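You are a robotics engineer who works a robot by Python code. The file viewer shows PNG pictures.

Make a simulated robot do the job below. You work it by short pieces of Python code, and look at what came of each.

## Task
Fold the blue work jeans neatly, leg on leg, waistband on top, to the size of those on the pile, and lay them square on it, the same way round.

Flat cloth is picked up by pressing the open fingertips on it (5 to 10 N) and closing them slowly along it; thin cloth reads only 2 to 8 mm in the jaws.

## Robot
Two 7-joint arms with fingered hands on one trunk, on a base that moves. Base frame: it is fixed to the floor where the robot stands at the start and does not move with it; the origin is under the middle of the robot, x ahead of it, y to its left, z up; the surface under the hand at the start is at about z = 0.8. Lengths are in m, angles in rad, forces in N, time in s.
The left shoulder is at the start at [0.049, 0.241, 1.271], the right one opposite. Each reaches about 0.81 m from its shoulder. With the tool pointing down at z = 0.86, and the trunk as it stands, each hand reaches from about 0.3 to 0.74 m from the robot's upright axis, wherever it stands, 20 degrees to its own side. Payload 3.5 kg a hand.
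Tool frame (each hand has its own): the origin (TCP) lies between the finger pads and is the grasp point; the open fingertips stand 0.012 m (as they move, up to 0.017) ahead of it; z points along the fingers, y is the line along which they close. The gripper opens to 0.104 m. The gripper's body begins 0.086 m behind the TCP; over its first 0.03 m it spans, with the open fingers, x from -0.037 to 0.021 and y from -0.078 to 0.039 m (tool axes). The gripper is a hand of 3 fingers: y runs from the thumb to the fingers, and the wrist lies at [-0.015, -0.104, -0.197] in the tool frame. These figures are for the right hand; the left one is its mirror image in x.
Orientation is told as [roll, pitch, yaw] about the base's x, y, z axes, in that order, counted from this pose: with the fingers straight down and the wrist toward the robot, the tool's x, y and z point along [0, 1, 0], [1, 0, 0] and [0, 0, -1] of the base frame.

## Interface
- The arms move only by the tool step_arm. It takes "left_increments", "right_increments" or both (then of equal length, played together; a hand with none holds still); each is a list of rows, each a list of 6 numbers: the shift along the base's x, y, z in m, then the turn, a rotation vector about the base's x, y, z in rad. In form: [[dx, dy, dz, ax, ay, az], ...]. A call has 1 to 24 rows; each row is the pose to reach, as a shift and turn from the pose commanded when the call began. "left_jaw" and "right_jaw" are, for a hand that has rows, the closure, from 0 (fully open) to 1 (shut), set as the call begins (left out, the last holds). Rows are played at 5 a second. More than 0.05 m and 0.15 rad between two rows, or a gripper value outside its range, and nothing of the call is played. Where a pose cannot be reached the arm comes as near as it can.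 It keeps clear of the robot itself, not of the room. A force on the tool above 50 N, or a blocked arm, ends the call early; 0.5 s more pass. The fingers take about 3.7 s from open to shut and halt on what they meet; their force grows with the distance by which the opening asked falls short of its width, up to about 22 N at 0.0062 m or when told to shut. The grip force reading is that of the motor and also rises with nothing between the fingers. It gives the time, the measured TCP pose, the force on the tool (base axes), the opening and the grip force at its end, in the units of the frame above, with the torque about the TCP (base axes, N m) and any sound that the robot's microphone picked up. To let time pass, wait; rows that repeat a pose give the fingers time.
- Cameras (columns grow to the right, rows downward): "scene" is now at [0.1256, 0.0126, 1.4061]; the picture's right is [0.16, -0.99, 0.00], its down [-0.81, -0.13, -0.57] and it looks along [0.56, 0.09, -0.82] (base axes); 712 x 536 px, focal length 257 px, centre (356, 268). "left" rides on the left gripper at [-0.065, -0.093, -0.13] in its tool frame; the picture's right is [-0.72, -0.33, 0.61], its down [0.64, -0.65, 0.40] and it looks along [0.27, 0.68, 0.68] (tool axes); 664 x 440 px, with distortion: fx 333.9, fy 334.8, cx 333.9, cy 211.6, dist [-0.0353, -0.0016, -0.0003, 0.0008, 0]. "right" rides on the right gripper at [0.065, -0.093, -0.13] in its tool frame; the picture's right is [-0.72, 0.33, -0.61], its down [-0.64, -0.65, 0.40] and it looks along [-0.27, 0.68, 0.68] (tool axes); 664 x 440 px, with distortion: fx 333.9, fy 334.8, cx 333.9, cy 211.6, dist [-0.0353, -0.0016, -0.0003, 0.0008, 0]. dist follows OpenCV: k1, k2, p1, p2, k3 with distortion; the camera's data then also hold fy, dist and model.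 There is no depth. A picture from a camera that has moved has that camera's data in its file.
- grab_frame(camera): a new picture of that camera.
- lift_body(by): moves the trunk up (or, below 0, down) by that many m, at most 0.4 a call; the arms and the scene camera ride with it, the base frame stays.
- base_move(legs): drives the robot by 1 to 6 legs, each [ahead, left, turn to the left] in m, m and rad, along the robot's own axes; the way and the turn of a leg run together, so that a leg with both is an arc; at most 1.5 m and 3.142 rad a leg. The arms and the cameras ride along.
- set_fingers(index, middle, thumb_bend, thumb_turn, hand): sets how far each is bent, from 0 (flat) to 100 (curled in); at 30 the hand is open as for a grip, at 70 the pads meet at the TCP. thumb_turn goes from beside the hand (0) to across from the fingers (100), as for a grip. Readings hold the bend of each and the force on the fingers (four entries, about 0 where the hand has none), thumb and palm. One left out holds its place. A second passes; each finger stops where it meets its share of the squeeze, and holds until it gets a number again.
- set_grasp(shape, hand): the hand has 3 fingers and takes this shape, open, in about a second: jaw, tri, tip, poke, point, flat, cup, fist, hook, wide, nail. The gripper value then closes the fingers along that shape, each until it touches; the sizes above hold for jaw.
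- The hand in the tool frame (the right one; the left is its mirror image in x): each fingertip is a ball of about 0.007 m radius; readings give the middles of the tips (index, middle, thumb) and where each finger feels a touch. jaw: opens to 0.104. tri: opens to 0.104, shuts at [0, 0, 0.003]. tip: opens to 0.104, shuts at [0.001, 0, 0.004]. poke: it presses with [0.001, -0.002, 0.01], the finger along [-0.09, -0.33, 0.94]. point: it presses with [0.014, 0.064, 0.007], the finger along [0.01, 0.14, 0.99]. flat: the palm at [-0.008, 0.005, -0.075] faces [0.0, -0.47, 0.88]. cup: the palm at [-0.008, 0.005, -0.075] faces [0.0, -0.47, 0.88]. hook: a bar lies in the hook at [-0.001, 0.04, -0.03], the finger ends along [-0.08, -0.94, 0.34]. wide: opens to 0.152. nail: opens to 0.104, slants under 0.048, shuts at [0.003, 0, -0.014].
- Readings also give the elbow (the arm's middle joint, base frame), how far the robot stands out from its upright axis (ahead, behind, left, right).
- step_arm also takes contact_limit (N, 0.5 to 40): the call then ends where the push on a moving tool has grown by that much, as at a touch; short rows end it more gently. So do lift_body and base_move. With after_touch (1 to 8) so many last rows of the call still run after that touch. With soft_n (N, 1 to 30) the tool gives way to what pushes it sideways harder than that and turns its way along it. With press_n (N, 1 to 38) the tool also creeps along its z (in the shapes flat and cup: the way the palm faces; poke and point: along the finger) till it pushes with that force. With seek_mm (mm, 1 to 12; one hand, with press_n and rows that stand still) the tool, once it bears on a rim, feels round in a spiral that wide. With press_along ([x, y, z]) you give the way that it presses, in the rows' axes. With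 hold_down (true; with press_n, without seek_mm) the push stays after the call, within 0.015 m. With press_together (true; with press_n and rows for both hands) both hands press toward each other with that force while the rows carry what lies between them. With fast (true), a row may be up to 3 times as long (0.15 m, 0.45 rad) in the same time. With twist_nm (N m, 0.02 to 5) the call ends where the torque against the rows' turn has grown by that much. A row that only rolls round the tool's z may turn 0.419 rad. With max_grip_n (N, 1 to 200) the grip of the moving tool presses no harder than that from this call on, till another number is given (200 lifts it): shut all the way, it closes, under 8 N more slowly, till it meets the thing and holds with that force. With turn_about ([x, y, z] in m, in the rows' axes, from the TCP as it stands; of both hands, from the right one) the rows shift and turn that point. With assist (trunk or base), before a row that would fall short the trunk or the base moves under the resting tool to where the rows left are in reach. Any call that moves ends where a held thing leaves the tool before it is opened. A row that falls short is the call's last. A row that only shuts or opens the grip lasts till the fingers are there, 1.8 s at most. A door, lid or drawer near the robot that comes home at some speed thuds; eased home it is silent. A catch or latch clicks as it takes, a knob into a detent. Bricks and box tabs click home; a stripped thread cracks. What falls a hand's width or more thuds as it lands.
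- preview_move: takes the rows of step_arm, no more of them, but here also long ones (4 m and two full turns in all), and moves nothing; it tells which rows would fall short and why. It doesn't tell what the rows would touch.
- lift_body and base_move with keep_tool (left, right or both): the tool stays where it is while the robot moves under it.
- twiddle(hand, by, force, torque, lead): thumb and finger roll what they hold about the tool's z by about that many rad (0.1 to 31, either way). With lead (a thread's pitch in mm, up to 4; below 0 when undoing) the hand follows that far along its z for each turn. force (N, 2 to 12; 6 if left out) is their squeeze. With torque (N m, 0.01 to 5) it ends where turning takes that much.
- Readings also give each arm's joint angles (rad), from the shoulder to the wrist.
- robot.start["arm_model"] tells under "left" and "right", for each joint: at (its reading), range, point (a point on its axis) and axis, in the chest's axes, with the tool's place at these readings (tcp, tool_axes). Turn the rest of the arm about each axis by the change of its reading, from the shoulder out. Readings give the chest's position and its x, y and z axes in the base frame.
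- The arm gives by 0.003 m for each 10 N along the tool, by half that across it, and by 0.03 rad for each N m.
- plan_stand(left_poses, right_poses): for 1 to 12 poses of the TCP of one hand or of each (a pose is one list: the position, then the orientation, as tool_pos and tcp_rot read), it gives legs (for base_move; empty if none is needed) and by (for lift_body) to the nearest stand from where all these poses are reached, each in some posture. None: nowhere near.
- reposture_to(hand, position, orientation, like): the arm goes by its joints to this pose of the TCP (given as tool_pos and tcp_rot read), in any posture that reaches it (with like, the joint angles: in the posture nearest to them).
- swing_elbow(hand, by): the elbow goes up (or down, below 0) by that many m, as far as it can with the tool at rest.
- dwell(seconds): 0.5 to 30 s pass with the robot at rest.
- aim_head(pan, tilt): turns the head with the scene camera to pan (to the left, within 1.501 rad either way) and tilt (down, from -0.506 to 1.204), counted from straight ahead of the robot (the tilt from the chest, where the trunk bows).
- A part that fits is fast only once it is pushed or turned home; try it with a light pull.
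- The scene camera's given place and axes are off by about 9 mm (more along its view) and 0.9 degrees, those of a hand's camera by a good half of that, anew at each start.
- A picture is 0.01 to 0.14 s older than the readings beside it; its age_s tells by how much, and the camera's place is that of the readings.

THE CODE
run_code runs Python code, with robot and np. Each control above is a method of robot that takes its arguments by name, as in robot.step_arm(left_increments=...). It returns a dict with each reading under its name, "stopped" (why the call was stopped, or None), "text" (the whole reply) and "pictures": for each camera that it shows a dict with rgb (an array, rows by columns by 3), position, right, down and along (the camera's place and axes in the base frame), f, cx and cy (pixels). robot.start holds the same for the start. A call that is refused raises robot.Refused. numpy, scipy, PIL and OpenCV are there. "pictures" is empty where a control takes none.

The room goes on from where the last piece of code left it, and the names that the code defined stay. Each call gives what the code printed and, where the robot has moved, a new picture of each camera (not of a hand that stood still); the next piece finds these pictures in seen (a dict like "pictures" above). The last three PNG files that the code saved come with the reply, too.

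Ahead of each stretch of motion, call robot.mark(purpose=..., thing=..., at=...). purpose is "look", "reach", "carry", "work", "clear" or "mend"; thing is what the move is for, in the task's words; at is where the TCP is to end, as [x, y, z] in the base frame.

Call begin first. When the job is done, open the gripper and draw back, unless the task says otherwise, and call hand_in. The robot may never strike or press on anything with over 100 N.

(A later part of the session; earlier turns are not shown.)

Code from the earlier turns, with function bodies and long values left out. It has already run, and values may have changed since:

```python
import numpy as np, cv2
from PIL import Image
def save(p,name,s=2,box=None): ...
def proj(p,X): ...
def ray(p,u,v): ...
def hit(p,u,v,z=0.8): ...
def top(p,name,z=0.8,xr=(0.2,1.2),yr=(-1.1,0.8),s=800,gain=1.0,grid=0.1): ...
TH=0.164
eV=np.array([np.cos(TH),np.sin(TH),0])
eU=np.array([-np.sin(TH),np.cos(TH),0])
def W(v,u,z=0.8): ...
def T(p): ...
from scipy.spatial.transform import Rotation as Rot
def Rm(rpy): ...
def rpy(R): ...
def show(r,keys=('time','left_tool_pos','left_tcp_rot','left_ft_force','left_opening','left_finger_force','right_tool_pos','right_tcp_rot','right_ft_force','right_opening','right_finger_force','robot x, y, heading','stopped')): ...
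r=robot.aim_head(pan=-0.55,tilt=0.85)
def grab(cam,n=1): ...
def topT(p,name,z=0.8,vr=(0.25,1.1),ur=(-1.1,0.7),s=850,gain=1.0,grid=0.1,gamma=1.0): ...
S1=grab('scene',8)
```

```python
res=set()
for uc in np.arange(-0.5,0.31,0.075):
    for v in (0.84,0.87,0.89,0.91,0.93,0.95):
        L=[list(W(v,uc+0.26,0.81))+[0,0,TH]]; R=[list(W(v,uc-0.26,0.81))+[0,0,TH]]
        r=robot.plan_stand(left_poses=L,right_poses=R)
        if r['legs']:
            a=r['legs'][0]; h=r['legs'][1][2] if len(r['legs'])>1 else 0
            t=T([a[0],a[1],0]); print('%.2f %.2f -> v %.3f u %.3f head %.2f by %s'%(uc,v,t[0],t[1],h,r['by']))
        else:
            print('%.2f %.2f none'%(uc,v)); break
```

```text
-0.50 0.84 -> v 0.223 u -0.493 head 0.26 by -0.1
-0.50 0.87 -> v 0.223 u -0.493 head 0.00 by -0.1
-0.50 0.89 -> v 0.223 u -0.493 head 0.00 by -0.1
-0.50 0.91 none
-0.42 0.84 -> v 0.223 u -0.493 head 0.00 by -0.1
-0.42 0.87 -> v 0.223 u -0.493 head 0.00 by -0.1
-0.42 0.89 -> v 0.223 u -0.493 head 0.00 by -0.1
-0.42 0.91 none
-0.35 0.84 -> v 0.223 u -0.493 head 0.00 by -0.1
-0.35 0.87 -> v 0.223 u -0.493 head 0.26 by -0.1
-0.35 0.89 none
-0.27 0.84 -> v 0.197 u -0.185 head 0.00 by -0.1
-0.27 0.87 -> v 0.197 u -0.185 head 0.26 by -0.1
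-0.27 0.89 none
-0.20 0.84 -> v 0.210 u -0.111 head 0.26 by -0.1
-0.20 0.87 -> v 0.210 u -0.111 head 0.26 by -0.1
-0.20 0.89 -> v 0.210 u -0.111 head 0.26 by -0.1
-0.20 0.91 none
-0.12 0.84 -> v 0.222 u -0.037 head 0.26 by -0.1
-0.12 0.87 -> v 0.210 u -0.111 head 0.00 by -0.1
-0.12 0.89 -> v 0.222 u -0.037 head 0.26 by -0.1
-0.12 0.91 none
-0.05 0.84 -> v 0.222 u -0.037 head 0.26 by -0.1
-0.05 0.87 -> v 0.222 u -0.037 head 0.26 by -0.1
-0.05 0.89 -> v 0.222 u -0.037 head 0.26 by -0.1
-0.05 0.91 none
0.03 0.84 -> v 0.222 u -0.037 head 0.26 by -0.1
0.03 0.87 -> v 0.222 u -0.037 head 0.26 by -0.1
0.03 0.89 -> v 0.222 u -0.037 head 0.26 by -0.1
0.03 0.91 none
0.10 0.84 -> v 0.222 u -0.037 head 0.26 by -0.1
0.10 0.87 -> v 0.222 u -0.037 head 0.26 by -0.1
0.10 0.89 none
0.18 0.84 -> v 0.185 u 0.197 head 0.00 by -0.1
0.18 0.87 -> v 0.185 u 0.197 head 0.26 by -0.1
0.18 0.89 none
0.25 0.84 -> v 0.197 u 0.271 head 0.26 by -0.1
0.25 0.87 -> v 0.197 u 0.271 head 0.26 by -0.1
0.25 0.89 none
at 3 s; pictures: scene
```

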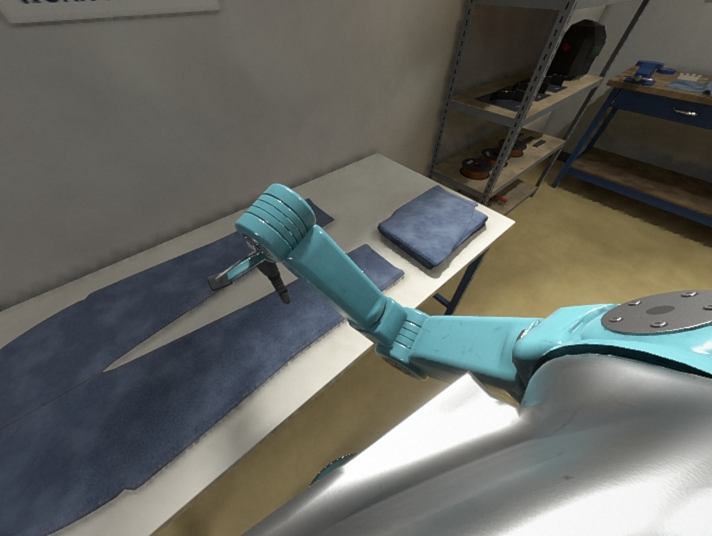

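```python
robot.mark(purpose='reach',thing='far leg of the blue work jeans',at=[0.466,-0.076,0.94])
r=robot.lift_body(by=-0.1); print(r['text'])
r=robot.aim_head(pan=0.0,tilt=0.9)
last=r
```

```text
time: 5.0
left_tool_pos: [0.3843, 0.3371, 0.9607]
left_tcp_rot: [0.0, 0.014, 0.0]
left_ft_force: [0.5, -0.5, -0.1]
left_torque: [0.04, 0.05, 0.05]
left_opening: 0.1037
left_finger_force: 0.0
left_shape: jaw
left_bend: [30.0, 30.0, 30.0, 97.0]
left_finger forces: [0.1, 0.1, 0.0, 0.1, 0.0, 0.0]
left_fingertips: [[-0.0055, 0.0577, 0.0032], [0.0108, 0.0589, 0.0032], [-0.0001, -0.0593, 0.0017]]
left_joint angles: [0.082, 1.038, 0.286, 2.51, 0.949, -1.625, 0.658]
left_elbow: [0.092, 0.504, 1.022]
right_tool_pos: [0.466, -0.0757, 0.9388]
right_tcp_rot: [0.0, 0.0, 0.0]
right_ft_force: [-0.2, -0.7, -0.2]
right_torque: [0.08, -0.05, 0.05]
right_opening: 0.1037
right_finger_force: 0.1
right_shape: jaw
right_bend: [30.0, 30.0, 30.0, 97.0]
right_finger forces: [0.1, 0.1, 0.0, 0.1, 0.0, 0.0]
right_fingertips: [[0.0055, 0.0579, 0.003], [-0.0108, 0.0593, 0.0031], [-0.0001, -0.0589, 0.0019]]
right_joint angles: [0.569, -0.187, -0.45, 2.161, -0.295, -2.007, 0.283]
right_elbow: [0.217, -0.172, 0.911]
trunk travel left (down, up): [-0.266, 0.488]
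robot x, y, heading: [0.0012, 0.0004, 0.004]
stands out: [0.54, 0.24, 0.58, 0.3]
chest position: [0.0556, -0.0001, 1.1728]
chest axes: [[0.9879, 0.0, -0.1553], [0.0, 1.0, 0.0], [0.1553, 0.0, 0.9879]]
head pan, tilt: [-0.55, 0.85]
at 6 s; pictures: scene, right, left
```

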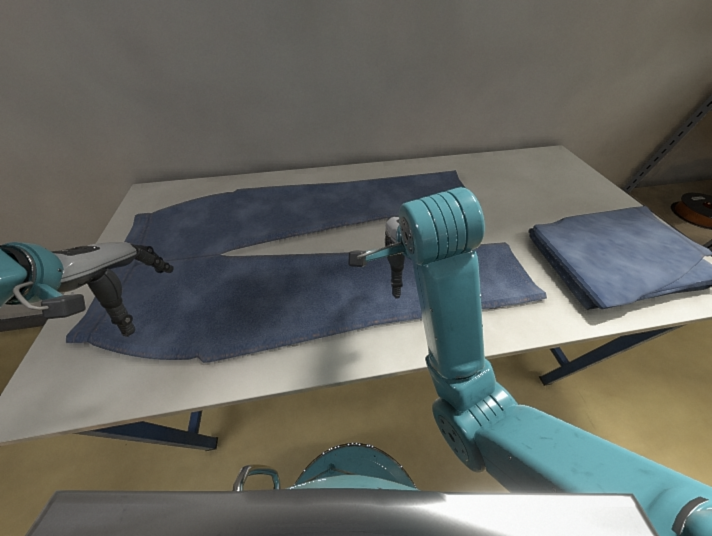

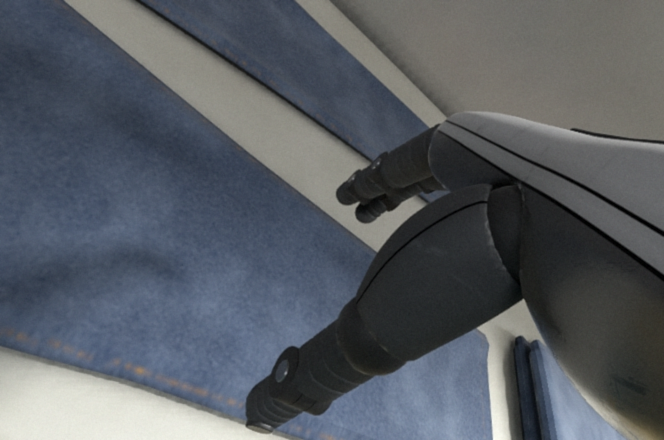

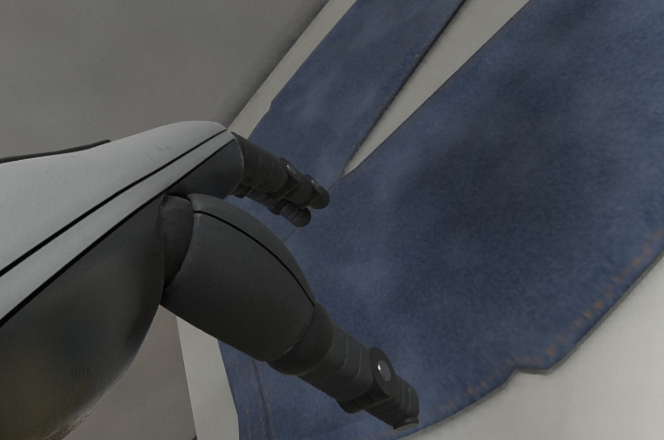

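```python
S2=grab('scene',6); L2=grab('left',4); R2=grab('right',4)
topT(S2,'a.png',gain=1.3); topT(L2,'b.png',gain=1.6,vr=(0.25,1.1),ur=(0,0.7),s=1200); topT(R2,'c.png',gain=1.2,vr=(0.25,1.1),ur=(-0.9,0.3),s=1200)
AM=robot.start['arm_model']
def fk(hand,q):
    m=AM[hand]; R=np.eye(3); t=np.zeros(3); pts=[]
    for i in range(7):
        p=np.array(m['point'][i]); a=np.array(m['axis'][i]); a=a/np.linalg.norm(a)
        pts.append(R@p+t)
        Ri=Rot.from_rotvec(a*(q[i]-m['at'][i])).as_matrix()
        t=R@(p-Ri@p)+t; R=R@Ri
    return R@np.array(m['tcp'])+t, R@np.array(m['tool_axes']).T, pts
from scipy.optimize import least_squares
def ik(hand,pos,Rt,chest_p,chest_R,q0=None,n=6,marg=0.02):
    m=AM[hand]; lo=np.array(m['range'])[:,0]+marg; hi=np.array(m['range'])[:,1]-marg
    pc=chest_R.T@(np.array(pos)-chest_p); Rc=chest_R.T@Rt
    rs=np.random.RandomState(0); best=None
    base=np.array([0.5,0.6,-0.3,1.5,0.3,-1.2,0.5]) if q0 is None else np.array(q0)
    for k in range(n):
        s=np.clip(base+(rs.randn(7)*0.5 if k else 0),lo+1e-3,hi-1e-3)
        def f(q):
            p,R,_=fk(hand,q); return np.r_[p-pc,0.2*Rot.from_matrix(R@Rc.T).as_rotvec(),1e-4*(q-base)]
        o=least_squares(f,s,bounds=(lo,hi),max_nfev=60); e=np.linalg.norm(o.fun[:6])
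        if best is None or e<best[0]: best=(e,o.x)
        if e<5e-4: break
    return best
def chest(v,u,head):
    Rz=Rot.from_euler('z',head).as_matrix()
    return W(v,u,0)+Rz@np.array([0.0545,0,1.1728]), Rz@Rot.from_euler('y',0.156).as_matrix()
cp=np.array(last['chest position']); cR=np.array(last['chest axes']).T
for h in('left','right'):
    p,R,pts=fk(h,last[h+'_joint angles']); print(cR@p+cp,last[h+'_tool_pos'],rpy(cR@R))
```

```text
[0.38441002 0.33689283 0.95957265] [0.3846, 0.337, 0.96] [-0.00054269  0.01609527 -0.00059215]
[ 0.46607917 -0.07592519  0.93738791] [0.4663, -0.0758, 0.938] [-0.00041927  0.00214167  0.00030773]
at 6 s; pictures: a.png, b.png, c.png
```

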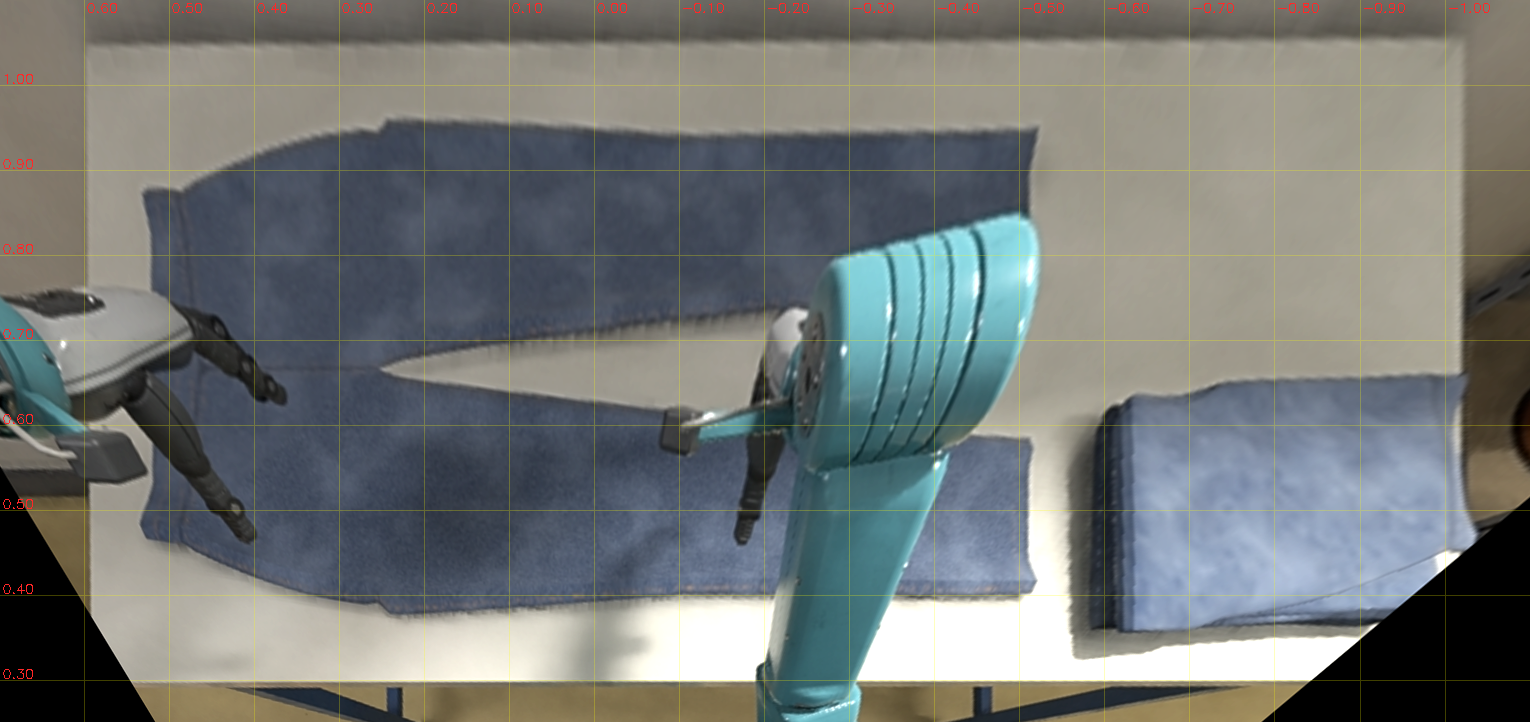

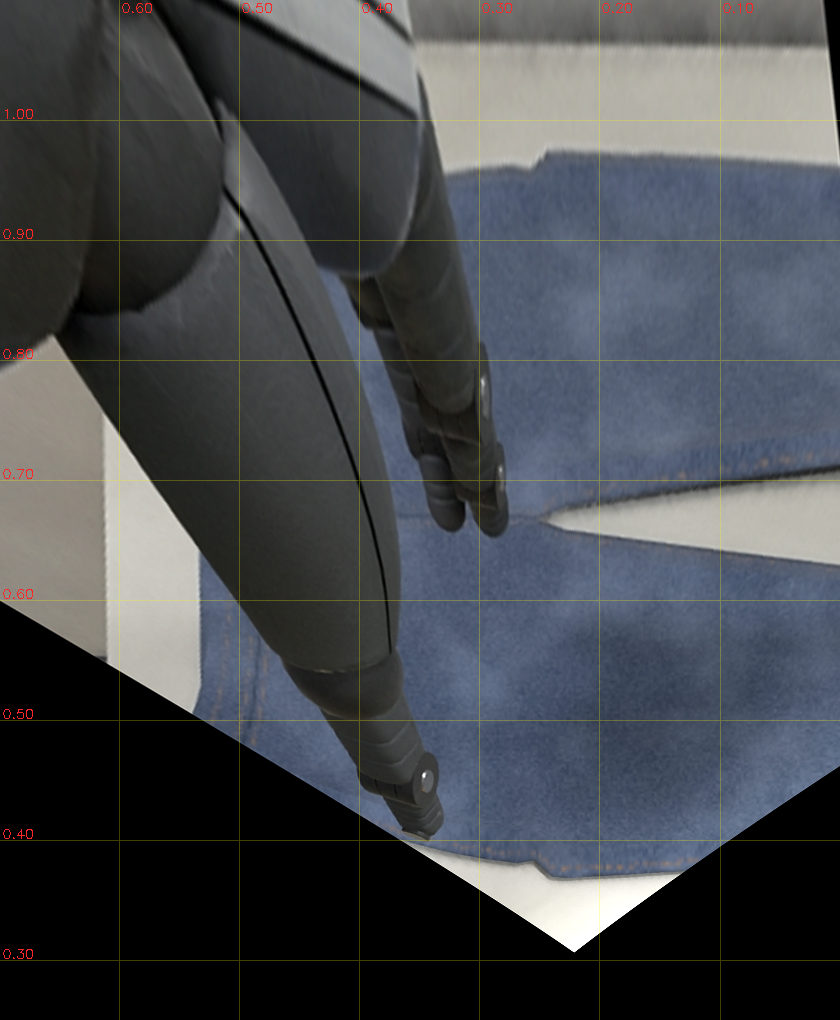

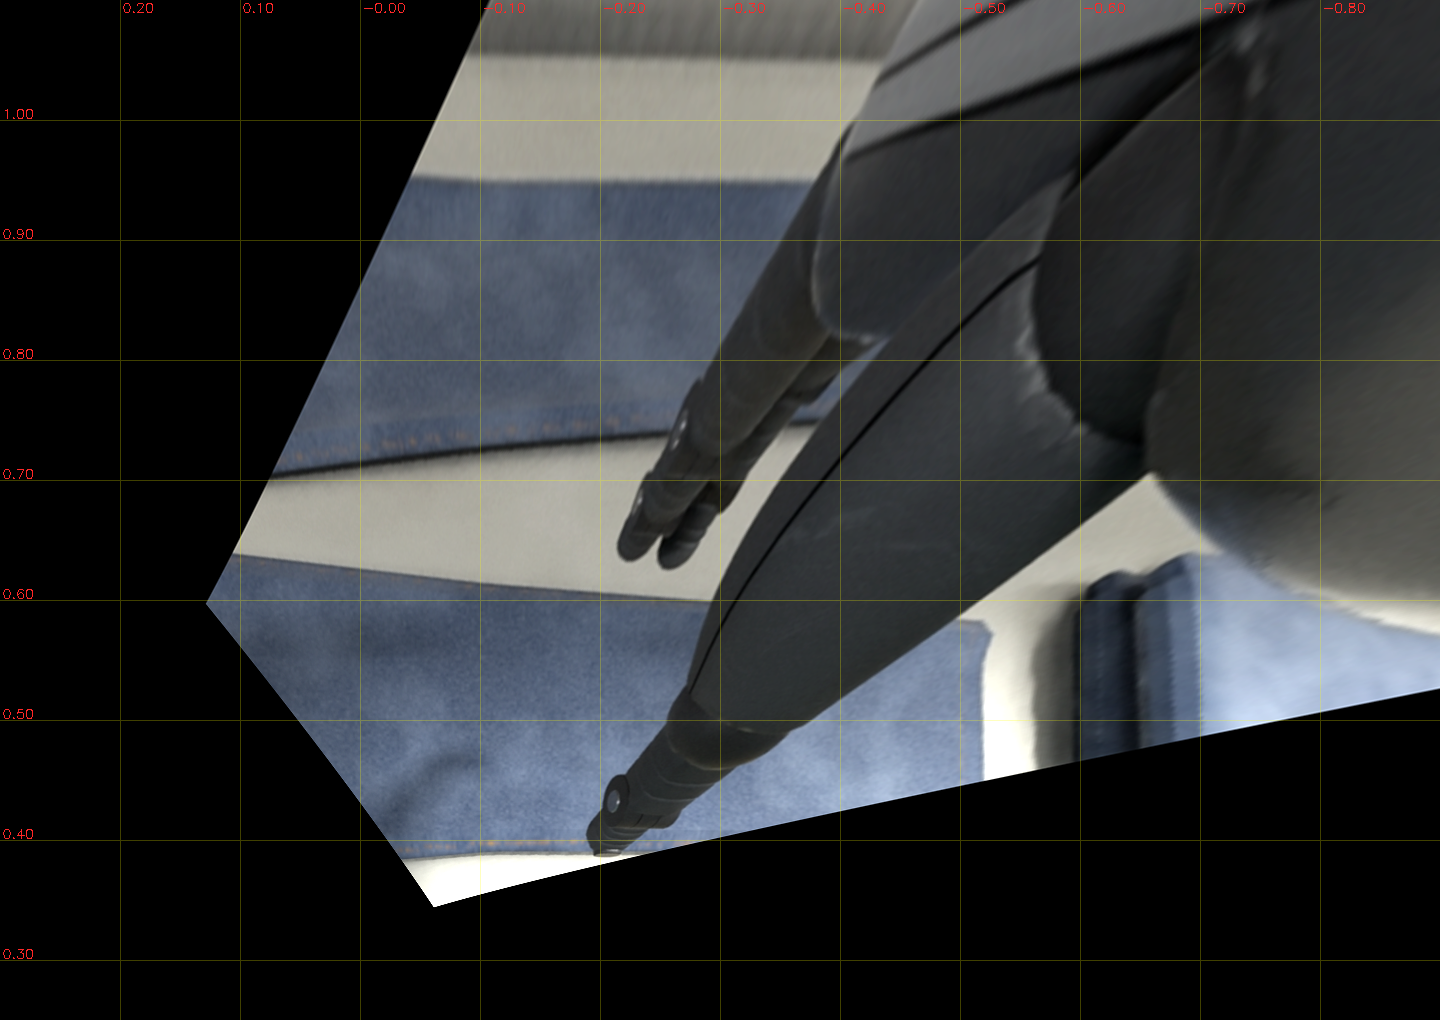

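```python
save(R2,'a.png',5,(440,300,664,440)); 
q=dict(L2); q['rgb']=np.clip(L2['rgb']*1.8,0,255).astype('u1'); save(q,'b.png',4,(150,200,664,440))
def maxv(hand,u,yaw,pitch,st,z=0.812):
    cp,cR=chest(*st); Rt=Rot.from_euler('z',TH+yaw).as_matrix()@Rm([0,pitch,0])
    lo,hi=0.8,1.02
    for i in range(7):
        m=(lo+hi)/2
        if ik(hand,W(m,u,z),Rt,cp,cR,n=2)[0]<7e-4: lo=m
        else: hi=m
    return lo
for st in ((0.22,-0.01,TH),(0.22,-0.04,TH+0.05),(0.22,-0.04,TH+0.1)):
    print(st,[round(maxv('left',0.44,y,0,st),3) for y in (0,0.35)],[round(maxv('right',-0.45,y,0,st),3) for y in (0,-0.35)])
```

```text
(0.22, -0.01, 0.164) [0.912, 0.925] [0.917, 0.929]
(0.22, -0.04, 0.21400000000000002) [0.888, 0.903] [0.939, 0.95]
(0.22, -0.04, 0.264) [0.877, 0.893] [0.948, 0.96]
at 6 s; pictures: a.png
```

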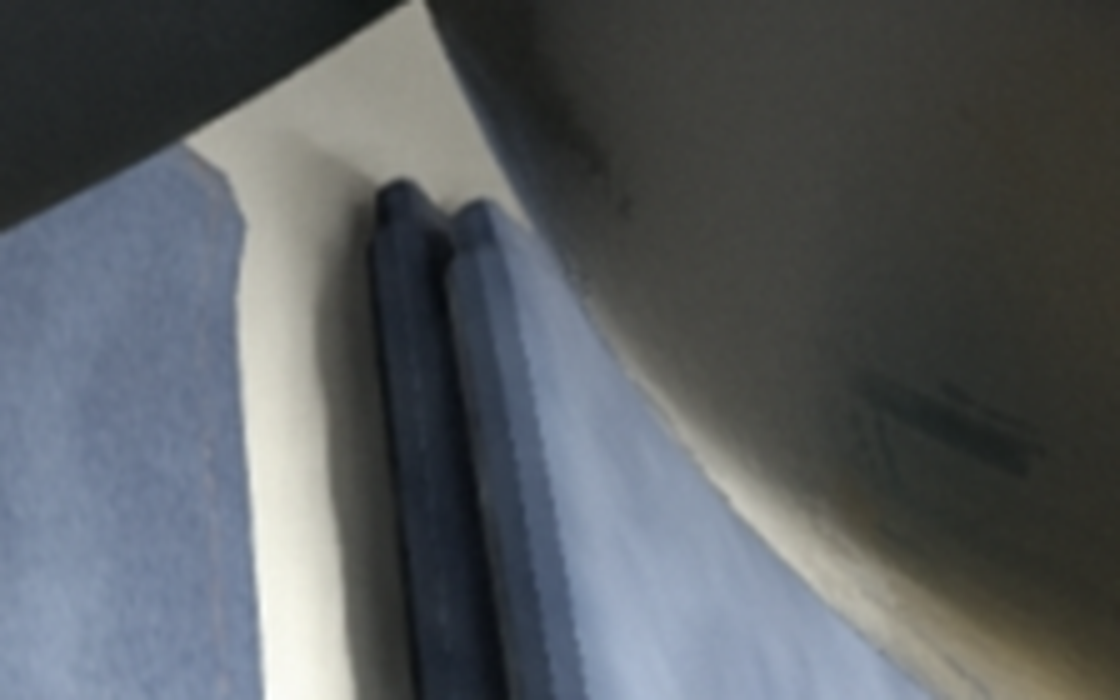

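View /workdir/runs/start0/b.png

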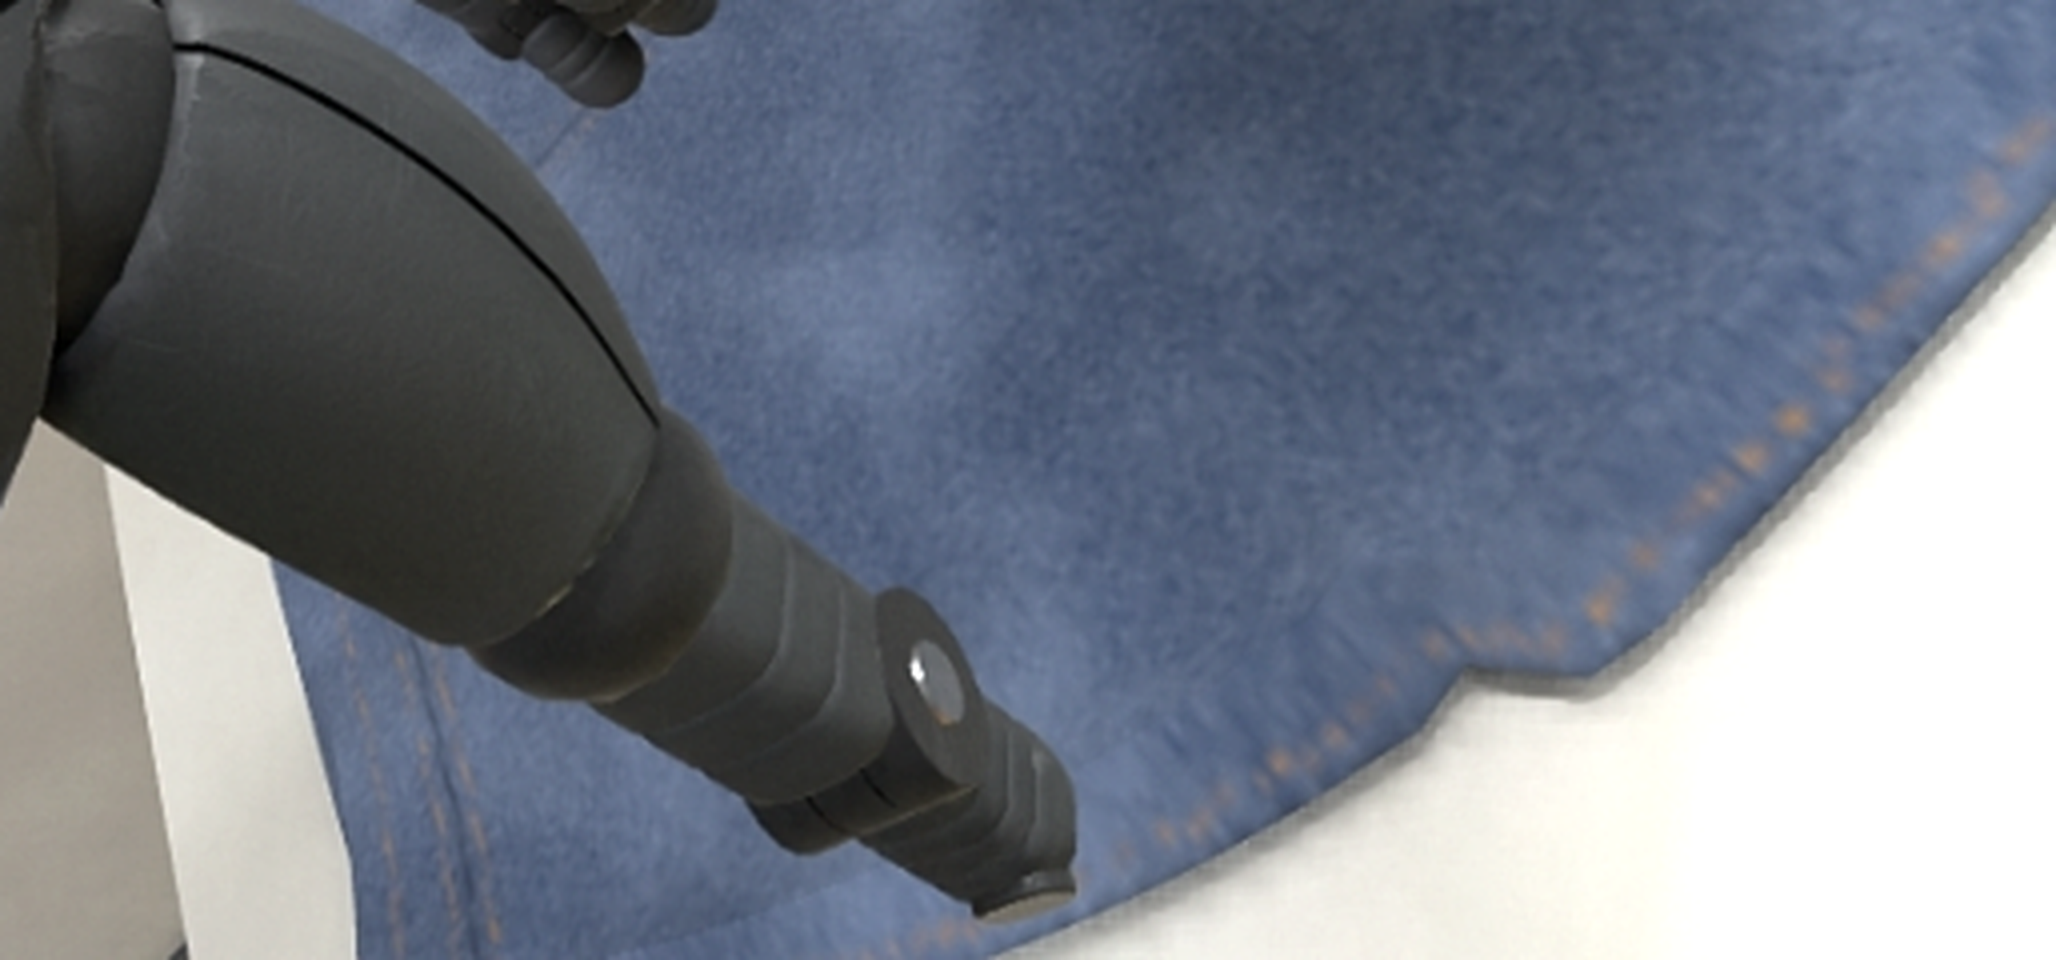

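```python
print(robot.plan_stand(left_poses=[list(W(0.87,0.26,0.81))+[0,0,TH]],right_poses=[list(W(0.89,-0.26,0.81))+[0,0,TH]])['text'])
robot.mark(purpose='reach',thing='far leg of the blue work jeans',at=[0.69,0.025,0.938])
r=robot.base_move(legs=[[0.213,-0.018,0.175]]); print(r['text']); last=r
```

```text
legs: [[0.225, 0.0, 0.0], [0.0, 0.0, 0.262]]
by: 0.0
time: 8.2
left_tool_pos: [0.5265, 0.3986, 0.9592]
left_tcp_rot: [0.0, 0.016, 0.174]
left_ft_force: [0.1, -0.7, -0.4]
left_torque: [0.1, -0.02, 0.05]
left_opening: 0.1037
left_finger_force: 0.1
left_shape: jaw
left_bend: [30.0, 30.0, 30.0, 97.0]
left_finger forces: [0.0, 0.0, 0.0, 0.1, 0.0, 0.0]
left_fingertips: [[-0.0055, 0.0577, 0.0032], [0.0108, 0.0589, 0.0032], [-0.0001, -0.0593, 0.0017]]
left_joint angles: [0.08, 1.037, 0.284, 2.51, 0.948, -1.623, 0.658]
left_elbow: [0.2089, 0.512, 1.021]
right_tool_pos: [0.6785, 0.0064, 0.9377]
right_tcp_rot: [0.0, 0.002, 0.175]
right_ft_force: [0.1, -1.0, -0.4]
right_torque: [0.15, -0.03, 0.07]
right_opening: 0.1037
right_finger_force: 0.0
right_shape: jaw
right_bend: [30.0, 30.0, 30.0, 97.0]
right_finger forces: [0.1, 0.0, 0.0, 0.0, 0.0, 0.0]
right_fingertips: [[0.0055, 0.0579, 0.003], [-0.0108, 0.0593, 0.0031], [-0.0001, -0.0589, 0.0019]]
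right_joint angles: [0.567, -0.185, -0.45, 2.159, -0.293, -2.007, 0.283]
right_elbow: [0.45, -0.132, 0.91]
trunk travel left (down, up): [-0.267, 0.487]
robot x, y, heading: [0.2042, 0.0014, 0.172]
stands out: [0.54, 0.24, 0.58, 0.3]
chest position: [0.2615, 0.0096, 1.1726]
chest axes: [[0.9727, 0.1716, -0.1561], [-0.1737, 0.9848, 0.0001], [0.1538, 0.027, 0.9877]]
head pan, tilt: [0.0, 0.902]
at 8 s; pictures: scene, right, left
```

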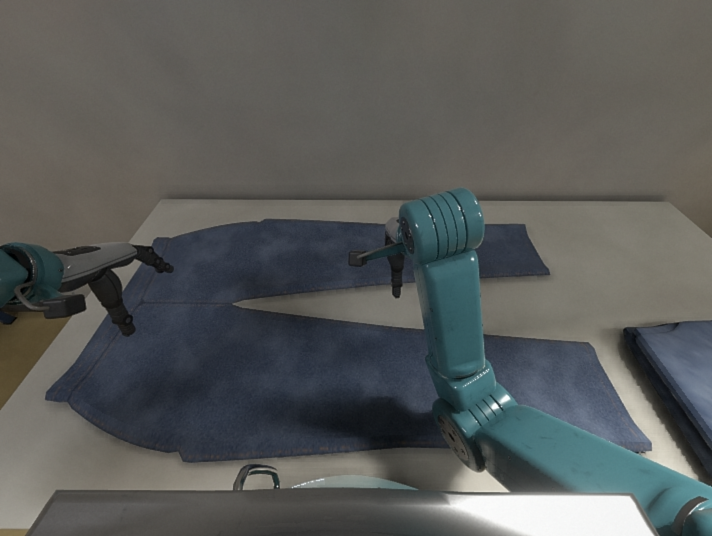

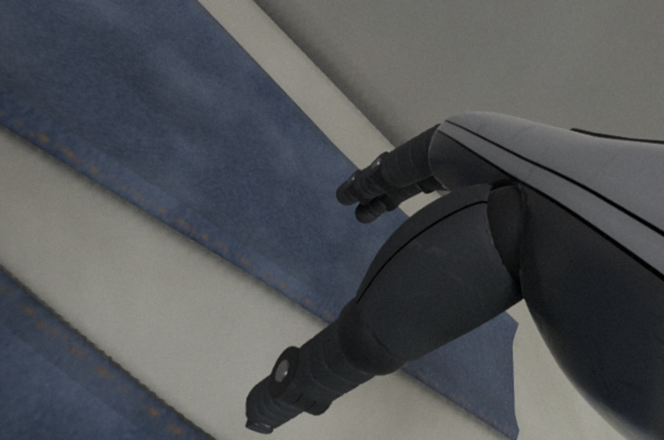

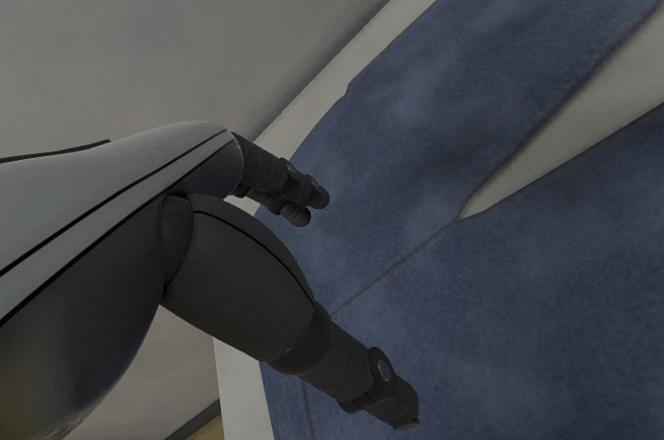

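```python
S3=grab('scene',6); L3=grab('left',4); R3=grab('right',4)
topT(S3,'a.png',gain=1.4,z=0.805,s=1100,ur=(-0.7,0.65)); topT(L3,'b.png',gain=1.6,z=0.805,vr=(0.45,1.1),ur=(-0.1,0.7),s=1400,grid=0.05); topT(R3,'c.png',gain=1.5,z=0.805,vr=(0.45,1.1),ur=(-0.7,0.2),s=1400,grid=0.05)
def state():
    global last
    return last
def pose(h,r=None):
    r=r or last; return np.array(r[h+'_tool_pos']),Rm(r[h+'_tcp_rot'])
def Rt(yaw=0,pitch=0,roll=0): return Rot.from_euler('z',TH+yaw).as_matrix()@Rm([roll,pitch,0])
# commanded poses
CMD={h:pose(h) for h in('left','right')}
def rows_to(h,poses):
    p0,R0_=CMD[h]; return [list(np.r_[p-p0,Rot.from_matrix(R@R0_.T).as_rotvec()]) for p,R in poses]
for h,tg in(('left',(W(0.90,0.36,0.812),Rt(0.3))),('right',(W(0.915,-0.45,0.812),Rt(-0.3)))):
    print(robot.preview_move(**{h+'_increments':rows_to(h,[tg])})['text'])
print(T([0.2042,0.0014,0]))
```

```text
every row is in reach
left fingertips at the last pose, as now bent (base frame): [[0.883, 0.523, 0.809], [0.877, 0.538, 0.808], [0.776, 0.476, 0.81]]
every row is in reach
right fingertips at the last pose, as now bent (base frame): [[1.034, -0.296, 0.809], [1.033, -0.313, 0.808], [0.917, -0.287, 0.81]]
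[ 0.20168864 -0.03195767  0.        ]
at 8 s; pictures: scene, a.png, b.png, c.png
```

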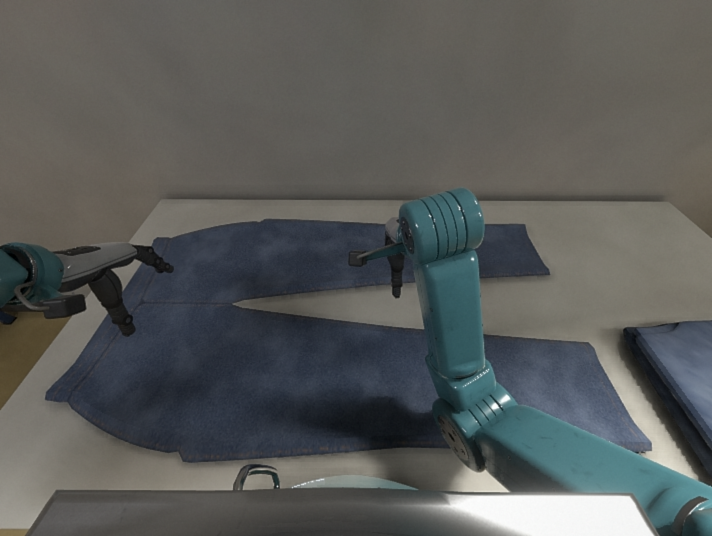

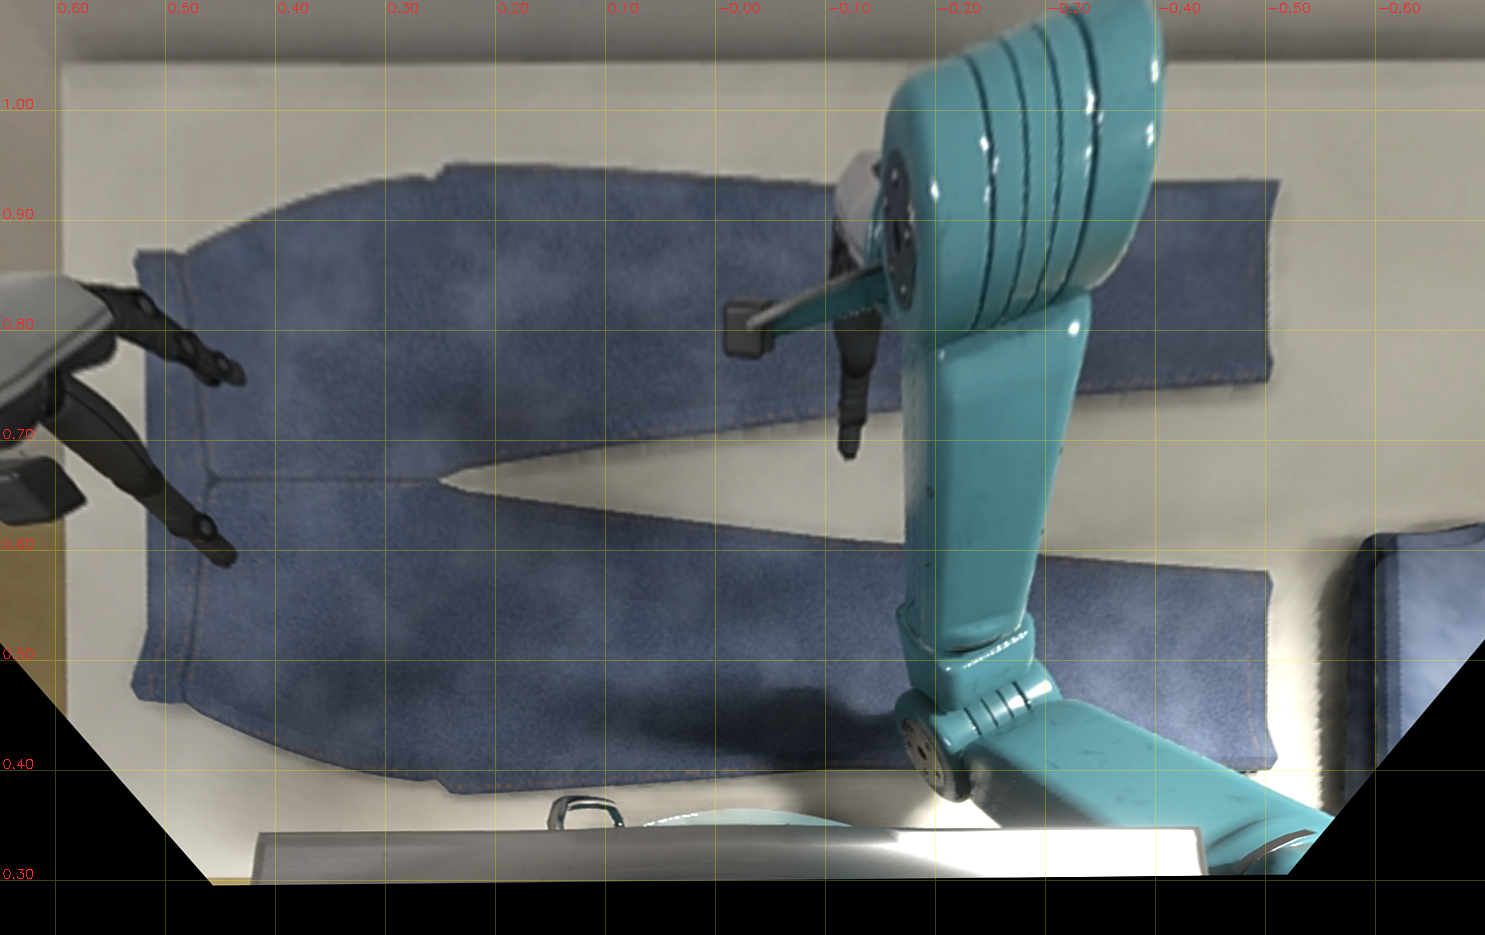

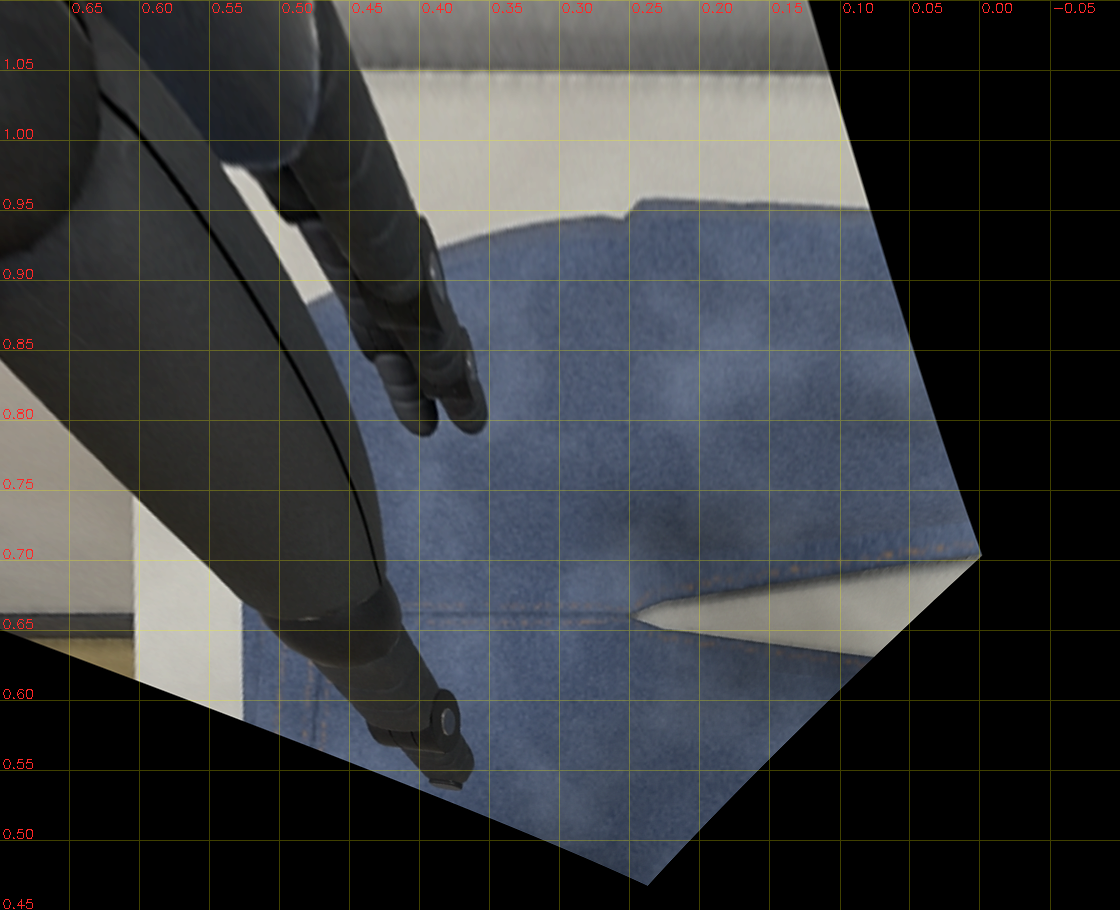

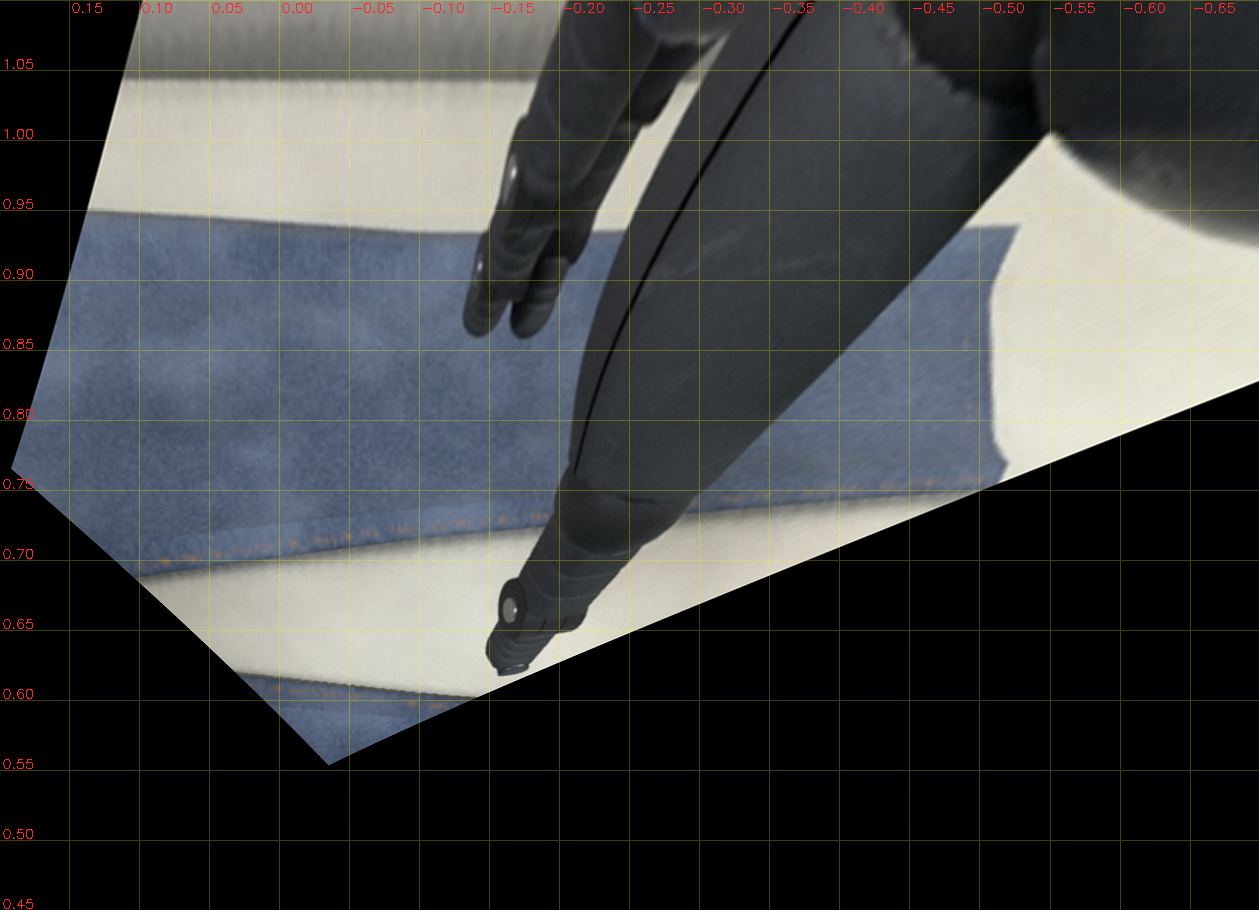

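```python
from scipy.spatial.transform import Slerp
from scipy.interpolate import PchipInterpolator
def path(keys,n,ease=True):
    """keys: list of (p,R) incl. start; n rows"""
    Pk=np.array([k[0] for k in keys]); Rk=Rot.from_matrix([k[1] for k in keys])
    d=np.linalg.norm(np.diff(Pk,axis=0),axis=1)+0.1*np.array([(Rk[i+1]*Rk[i].inv()).magnitude() for i in range(len(keys)-1)])+1e-6
    s=np.r_[0,np.cumsum(d)]; s/=s[-1]
    t=np.arange(1,n+1)/n
    if ease: t=0.5*t+0.5*(3*t**2-2*t**3)
    t=np.clip(t,0,1)
    Pp=PchipInterpolator(s,Pk)(t); Rr=Slerp(s,Rk)(t).as_matrix()
    return list(zip(Pp,Rr))
def sync(r=None):
    for h in('left','right'): CMD[h]=pose(h,r)
def brief(r):
    print('t',r['time'],'stopped',r['stopped'])
    for h in('left','right'):
        print(' ',h,'vuz',np.round(T(r[h+'_tool_pos']),4),'rot',np.round(rpy(Rot.from_euler('z',-TH).as_matrix()@Rm(r[h+'_tcp_rot'])),3),'F',r[h+'_ft_force'],'open',r[h+'_opening'],'grip',r[h+'_finger_force'],r[h+'_finger forces'],'elb',np.round(T(r[h+'_elbow']),3))
def go(left=None,right=None,n=10,ease=True,hold=0,preview=False,lj=None,rj=None,verbose=True,**kw):
    global last
    args={}
    for h,k,j in(('left',left,lj),('right',right,rj)):
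        if k is None: continue
        ps=path([pose(h)]+list(k),n,ease) if len(k) else [pose(h)]*n
        ps=ps+[ps[-1]]*hold
        p0,R0_=pose(h)
        args[h+'_increments']=[[float(x) for x in np.r_[p-p0,Rot.from_matrix(R@R0_.T).as_rotvec()]] for p,R in ps]
        if j is not None and not preview: args[h+'_jaw']=j
    if preview:
        print(robot.preview_move(**args)['text']); return
    r=robot.step_arm(**args,**kw); last=r
    if verbose:
        brief(r)
        extra=[l for l in r['text'].split('\n') if l.split(':')[0] not in r]
        if extra: print(extra)
    return r
GL=W(0.886,0.375,0.812); GR=W(0.900,-0.455,0.812)
up=lambda z:np.array([0,0,z])
Lk=[(W(0.84,0.36,0.91),Rt(0.25)),(GL+up(0.028),Rt(0.3))]; Rk=[(W(0.86,-0.41,0.91),Rt(-0.1)),(GR+up(0.028),Rt(-0.15))]
go(Lk+[(GL,Rt(0.3))],Rk+[(GR,Rt(-0.15))],n=16,preview=True)
robot.mark(purpose='reach',thing='far leg of the blue work jeans',at=list(GR))
r=go(Lk,Rk,n=14,lj=0.52,rj=0.52)
print(r['left_fingertips'],r['right_fingertips'],r['left_joint angles'],r['right_joint angles'],r['chest position'])
```

```text
every row is in reach
left fingertips at the last pose, as now bent (base frame): [[0.867, 0.535, 0.809], [0.86, 0.551, 0.808], [0.76, 0.488, 0.81]]
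right fingertips at the last pose, as now bent (base frame): [[1.02, -0.295, 0.809], [1.021, -0.312, 0.808], [0.903, -0.303, 0.81]]
t 11.7 stopped None
  left vuz [0.886  0.3751 0.8401] rot [0.002 0.    0.298] F [0.0, -1.0, -0.1] open 0.0493 grip 0.0 [0.0, 0.0, 0.0, 0.0, 0.1, 0.1] elb [0.502 0.347 1.023]
  right vuz [ 0.9003 -0.4549  0.8399] rot [ 0.002  0.002 -0.145] F [0.3, -0.5, 0.0] open 0.0487 grip 0.0 [0.1, 0.0, 0.0, 0.0, 0.0, 0.0] elb [ 0.524 -0.387  1.027]
[[-0.0072, 0.0315, 0.0047], [0.0116, 0.0314, 0.0042], [-0.0004, -0.0328, 0.0025]] [[0.0058, 0.0316, 0.004], [-0.0107, 0.0325, 0.0044], [0.0006, -0.0338, 0.0029]] [1.059, 0.515, -0.482, 0.939, 0.476, -1.091, 0.361] [1.089, 0.401, -0.096, 0.757, 0.368, -1.066, -0.082] [0.2616, 0.0097, 1.1726]
at 12 s; pictures: scene, right, left
```

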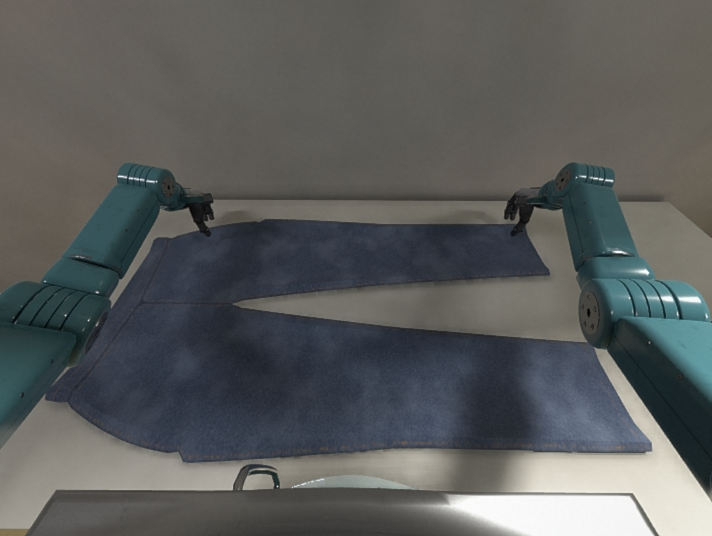

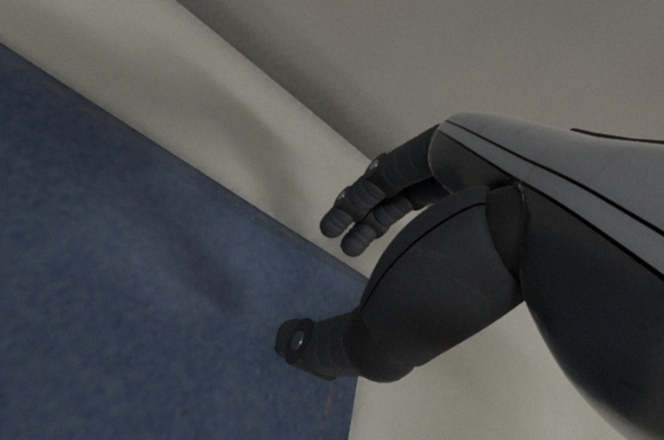

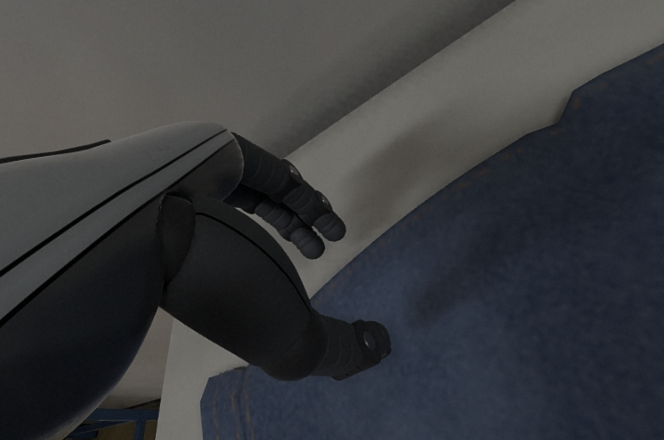

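```python
def tips(h,r=None):
    r=r or last; p,R=pose(h,r); return np.array([p+R@np.array(t) for t in r[h+'_fingertips']])
def topH(h,name,z=0.805,half=0.15,s=2500,gain=1.7,pic=None,c=None):
    p=pic or grab(h,3); c=T(pose(h)[0]) if c is None else c
    vr=(c[0]-half,c[0]+half); ur=(c[1]-half,c[1]+half)
    topT(p,name,z=z,vr=vr,ur=ur,s=s,gain=gain,grid=0.05)
    im=np.array(Image.open(name))
    for t in tips(h):
        t=T(t); cv2.circle(im,(int((ur[1]-t[1])*s),int((vr[1]-t[0])*s)),int(0.007*s),(0,255,0),1)
    Image.fromarray(im).save(name); return im
S4=grab('scene',6)
a=topH('left','a.png',z=0.808); b=topH('right','a.png',z=0.808)
Image.fromarray(np.hstack([a[:749,:749],b[:749,:749]])).save('a.png')
for h in('left','right'): print(np.round([T(t) for t in tips(h)],4))
```

```text
[[0.9182 0.3775 0.8354]
 [0.9126 0.3954 0.8359]
 [0.8548 0.3651 0.8376]]
[[ 0.9324 -0.4537  0.8358]
 [ 0.9309 -0.4702  0.8354]
 [ 0.8669 -0.4494  0.8371]]
at 12 s; pictures: a.png
```

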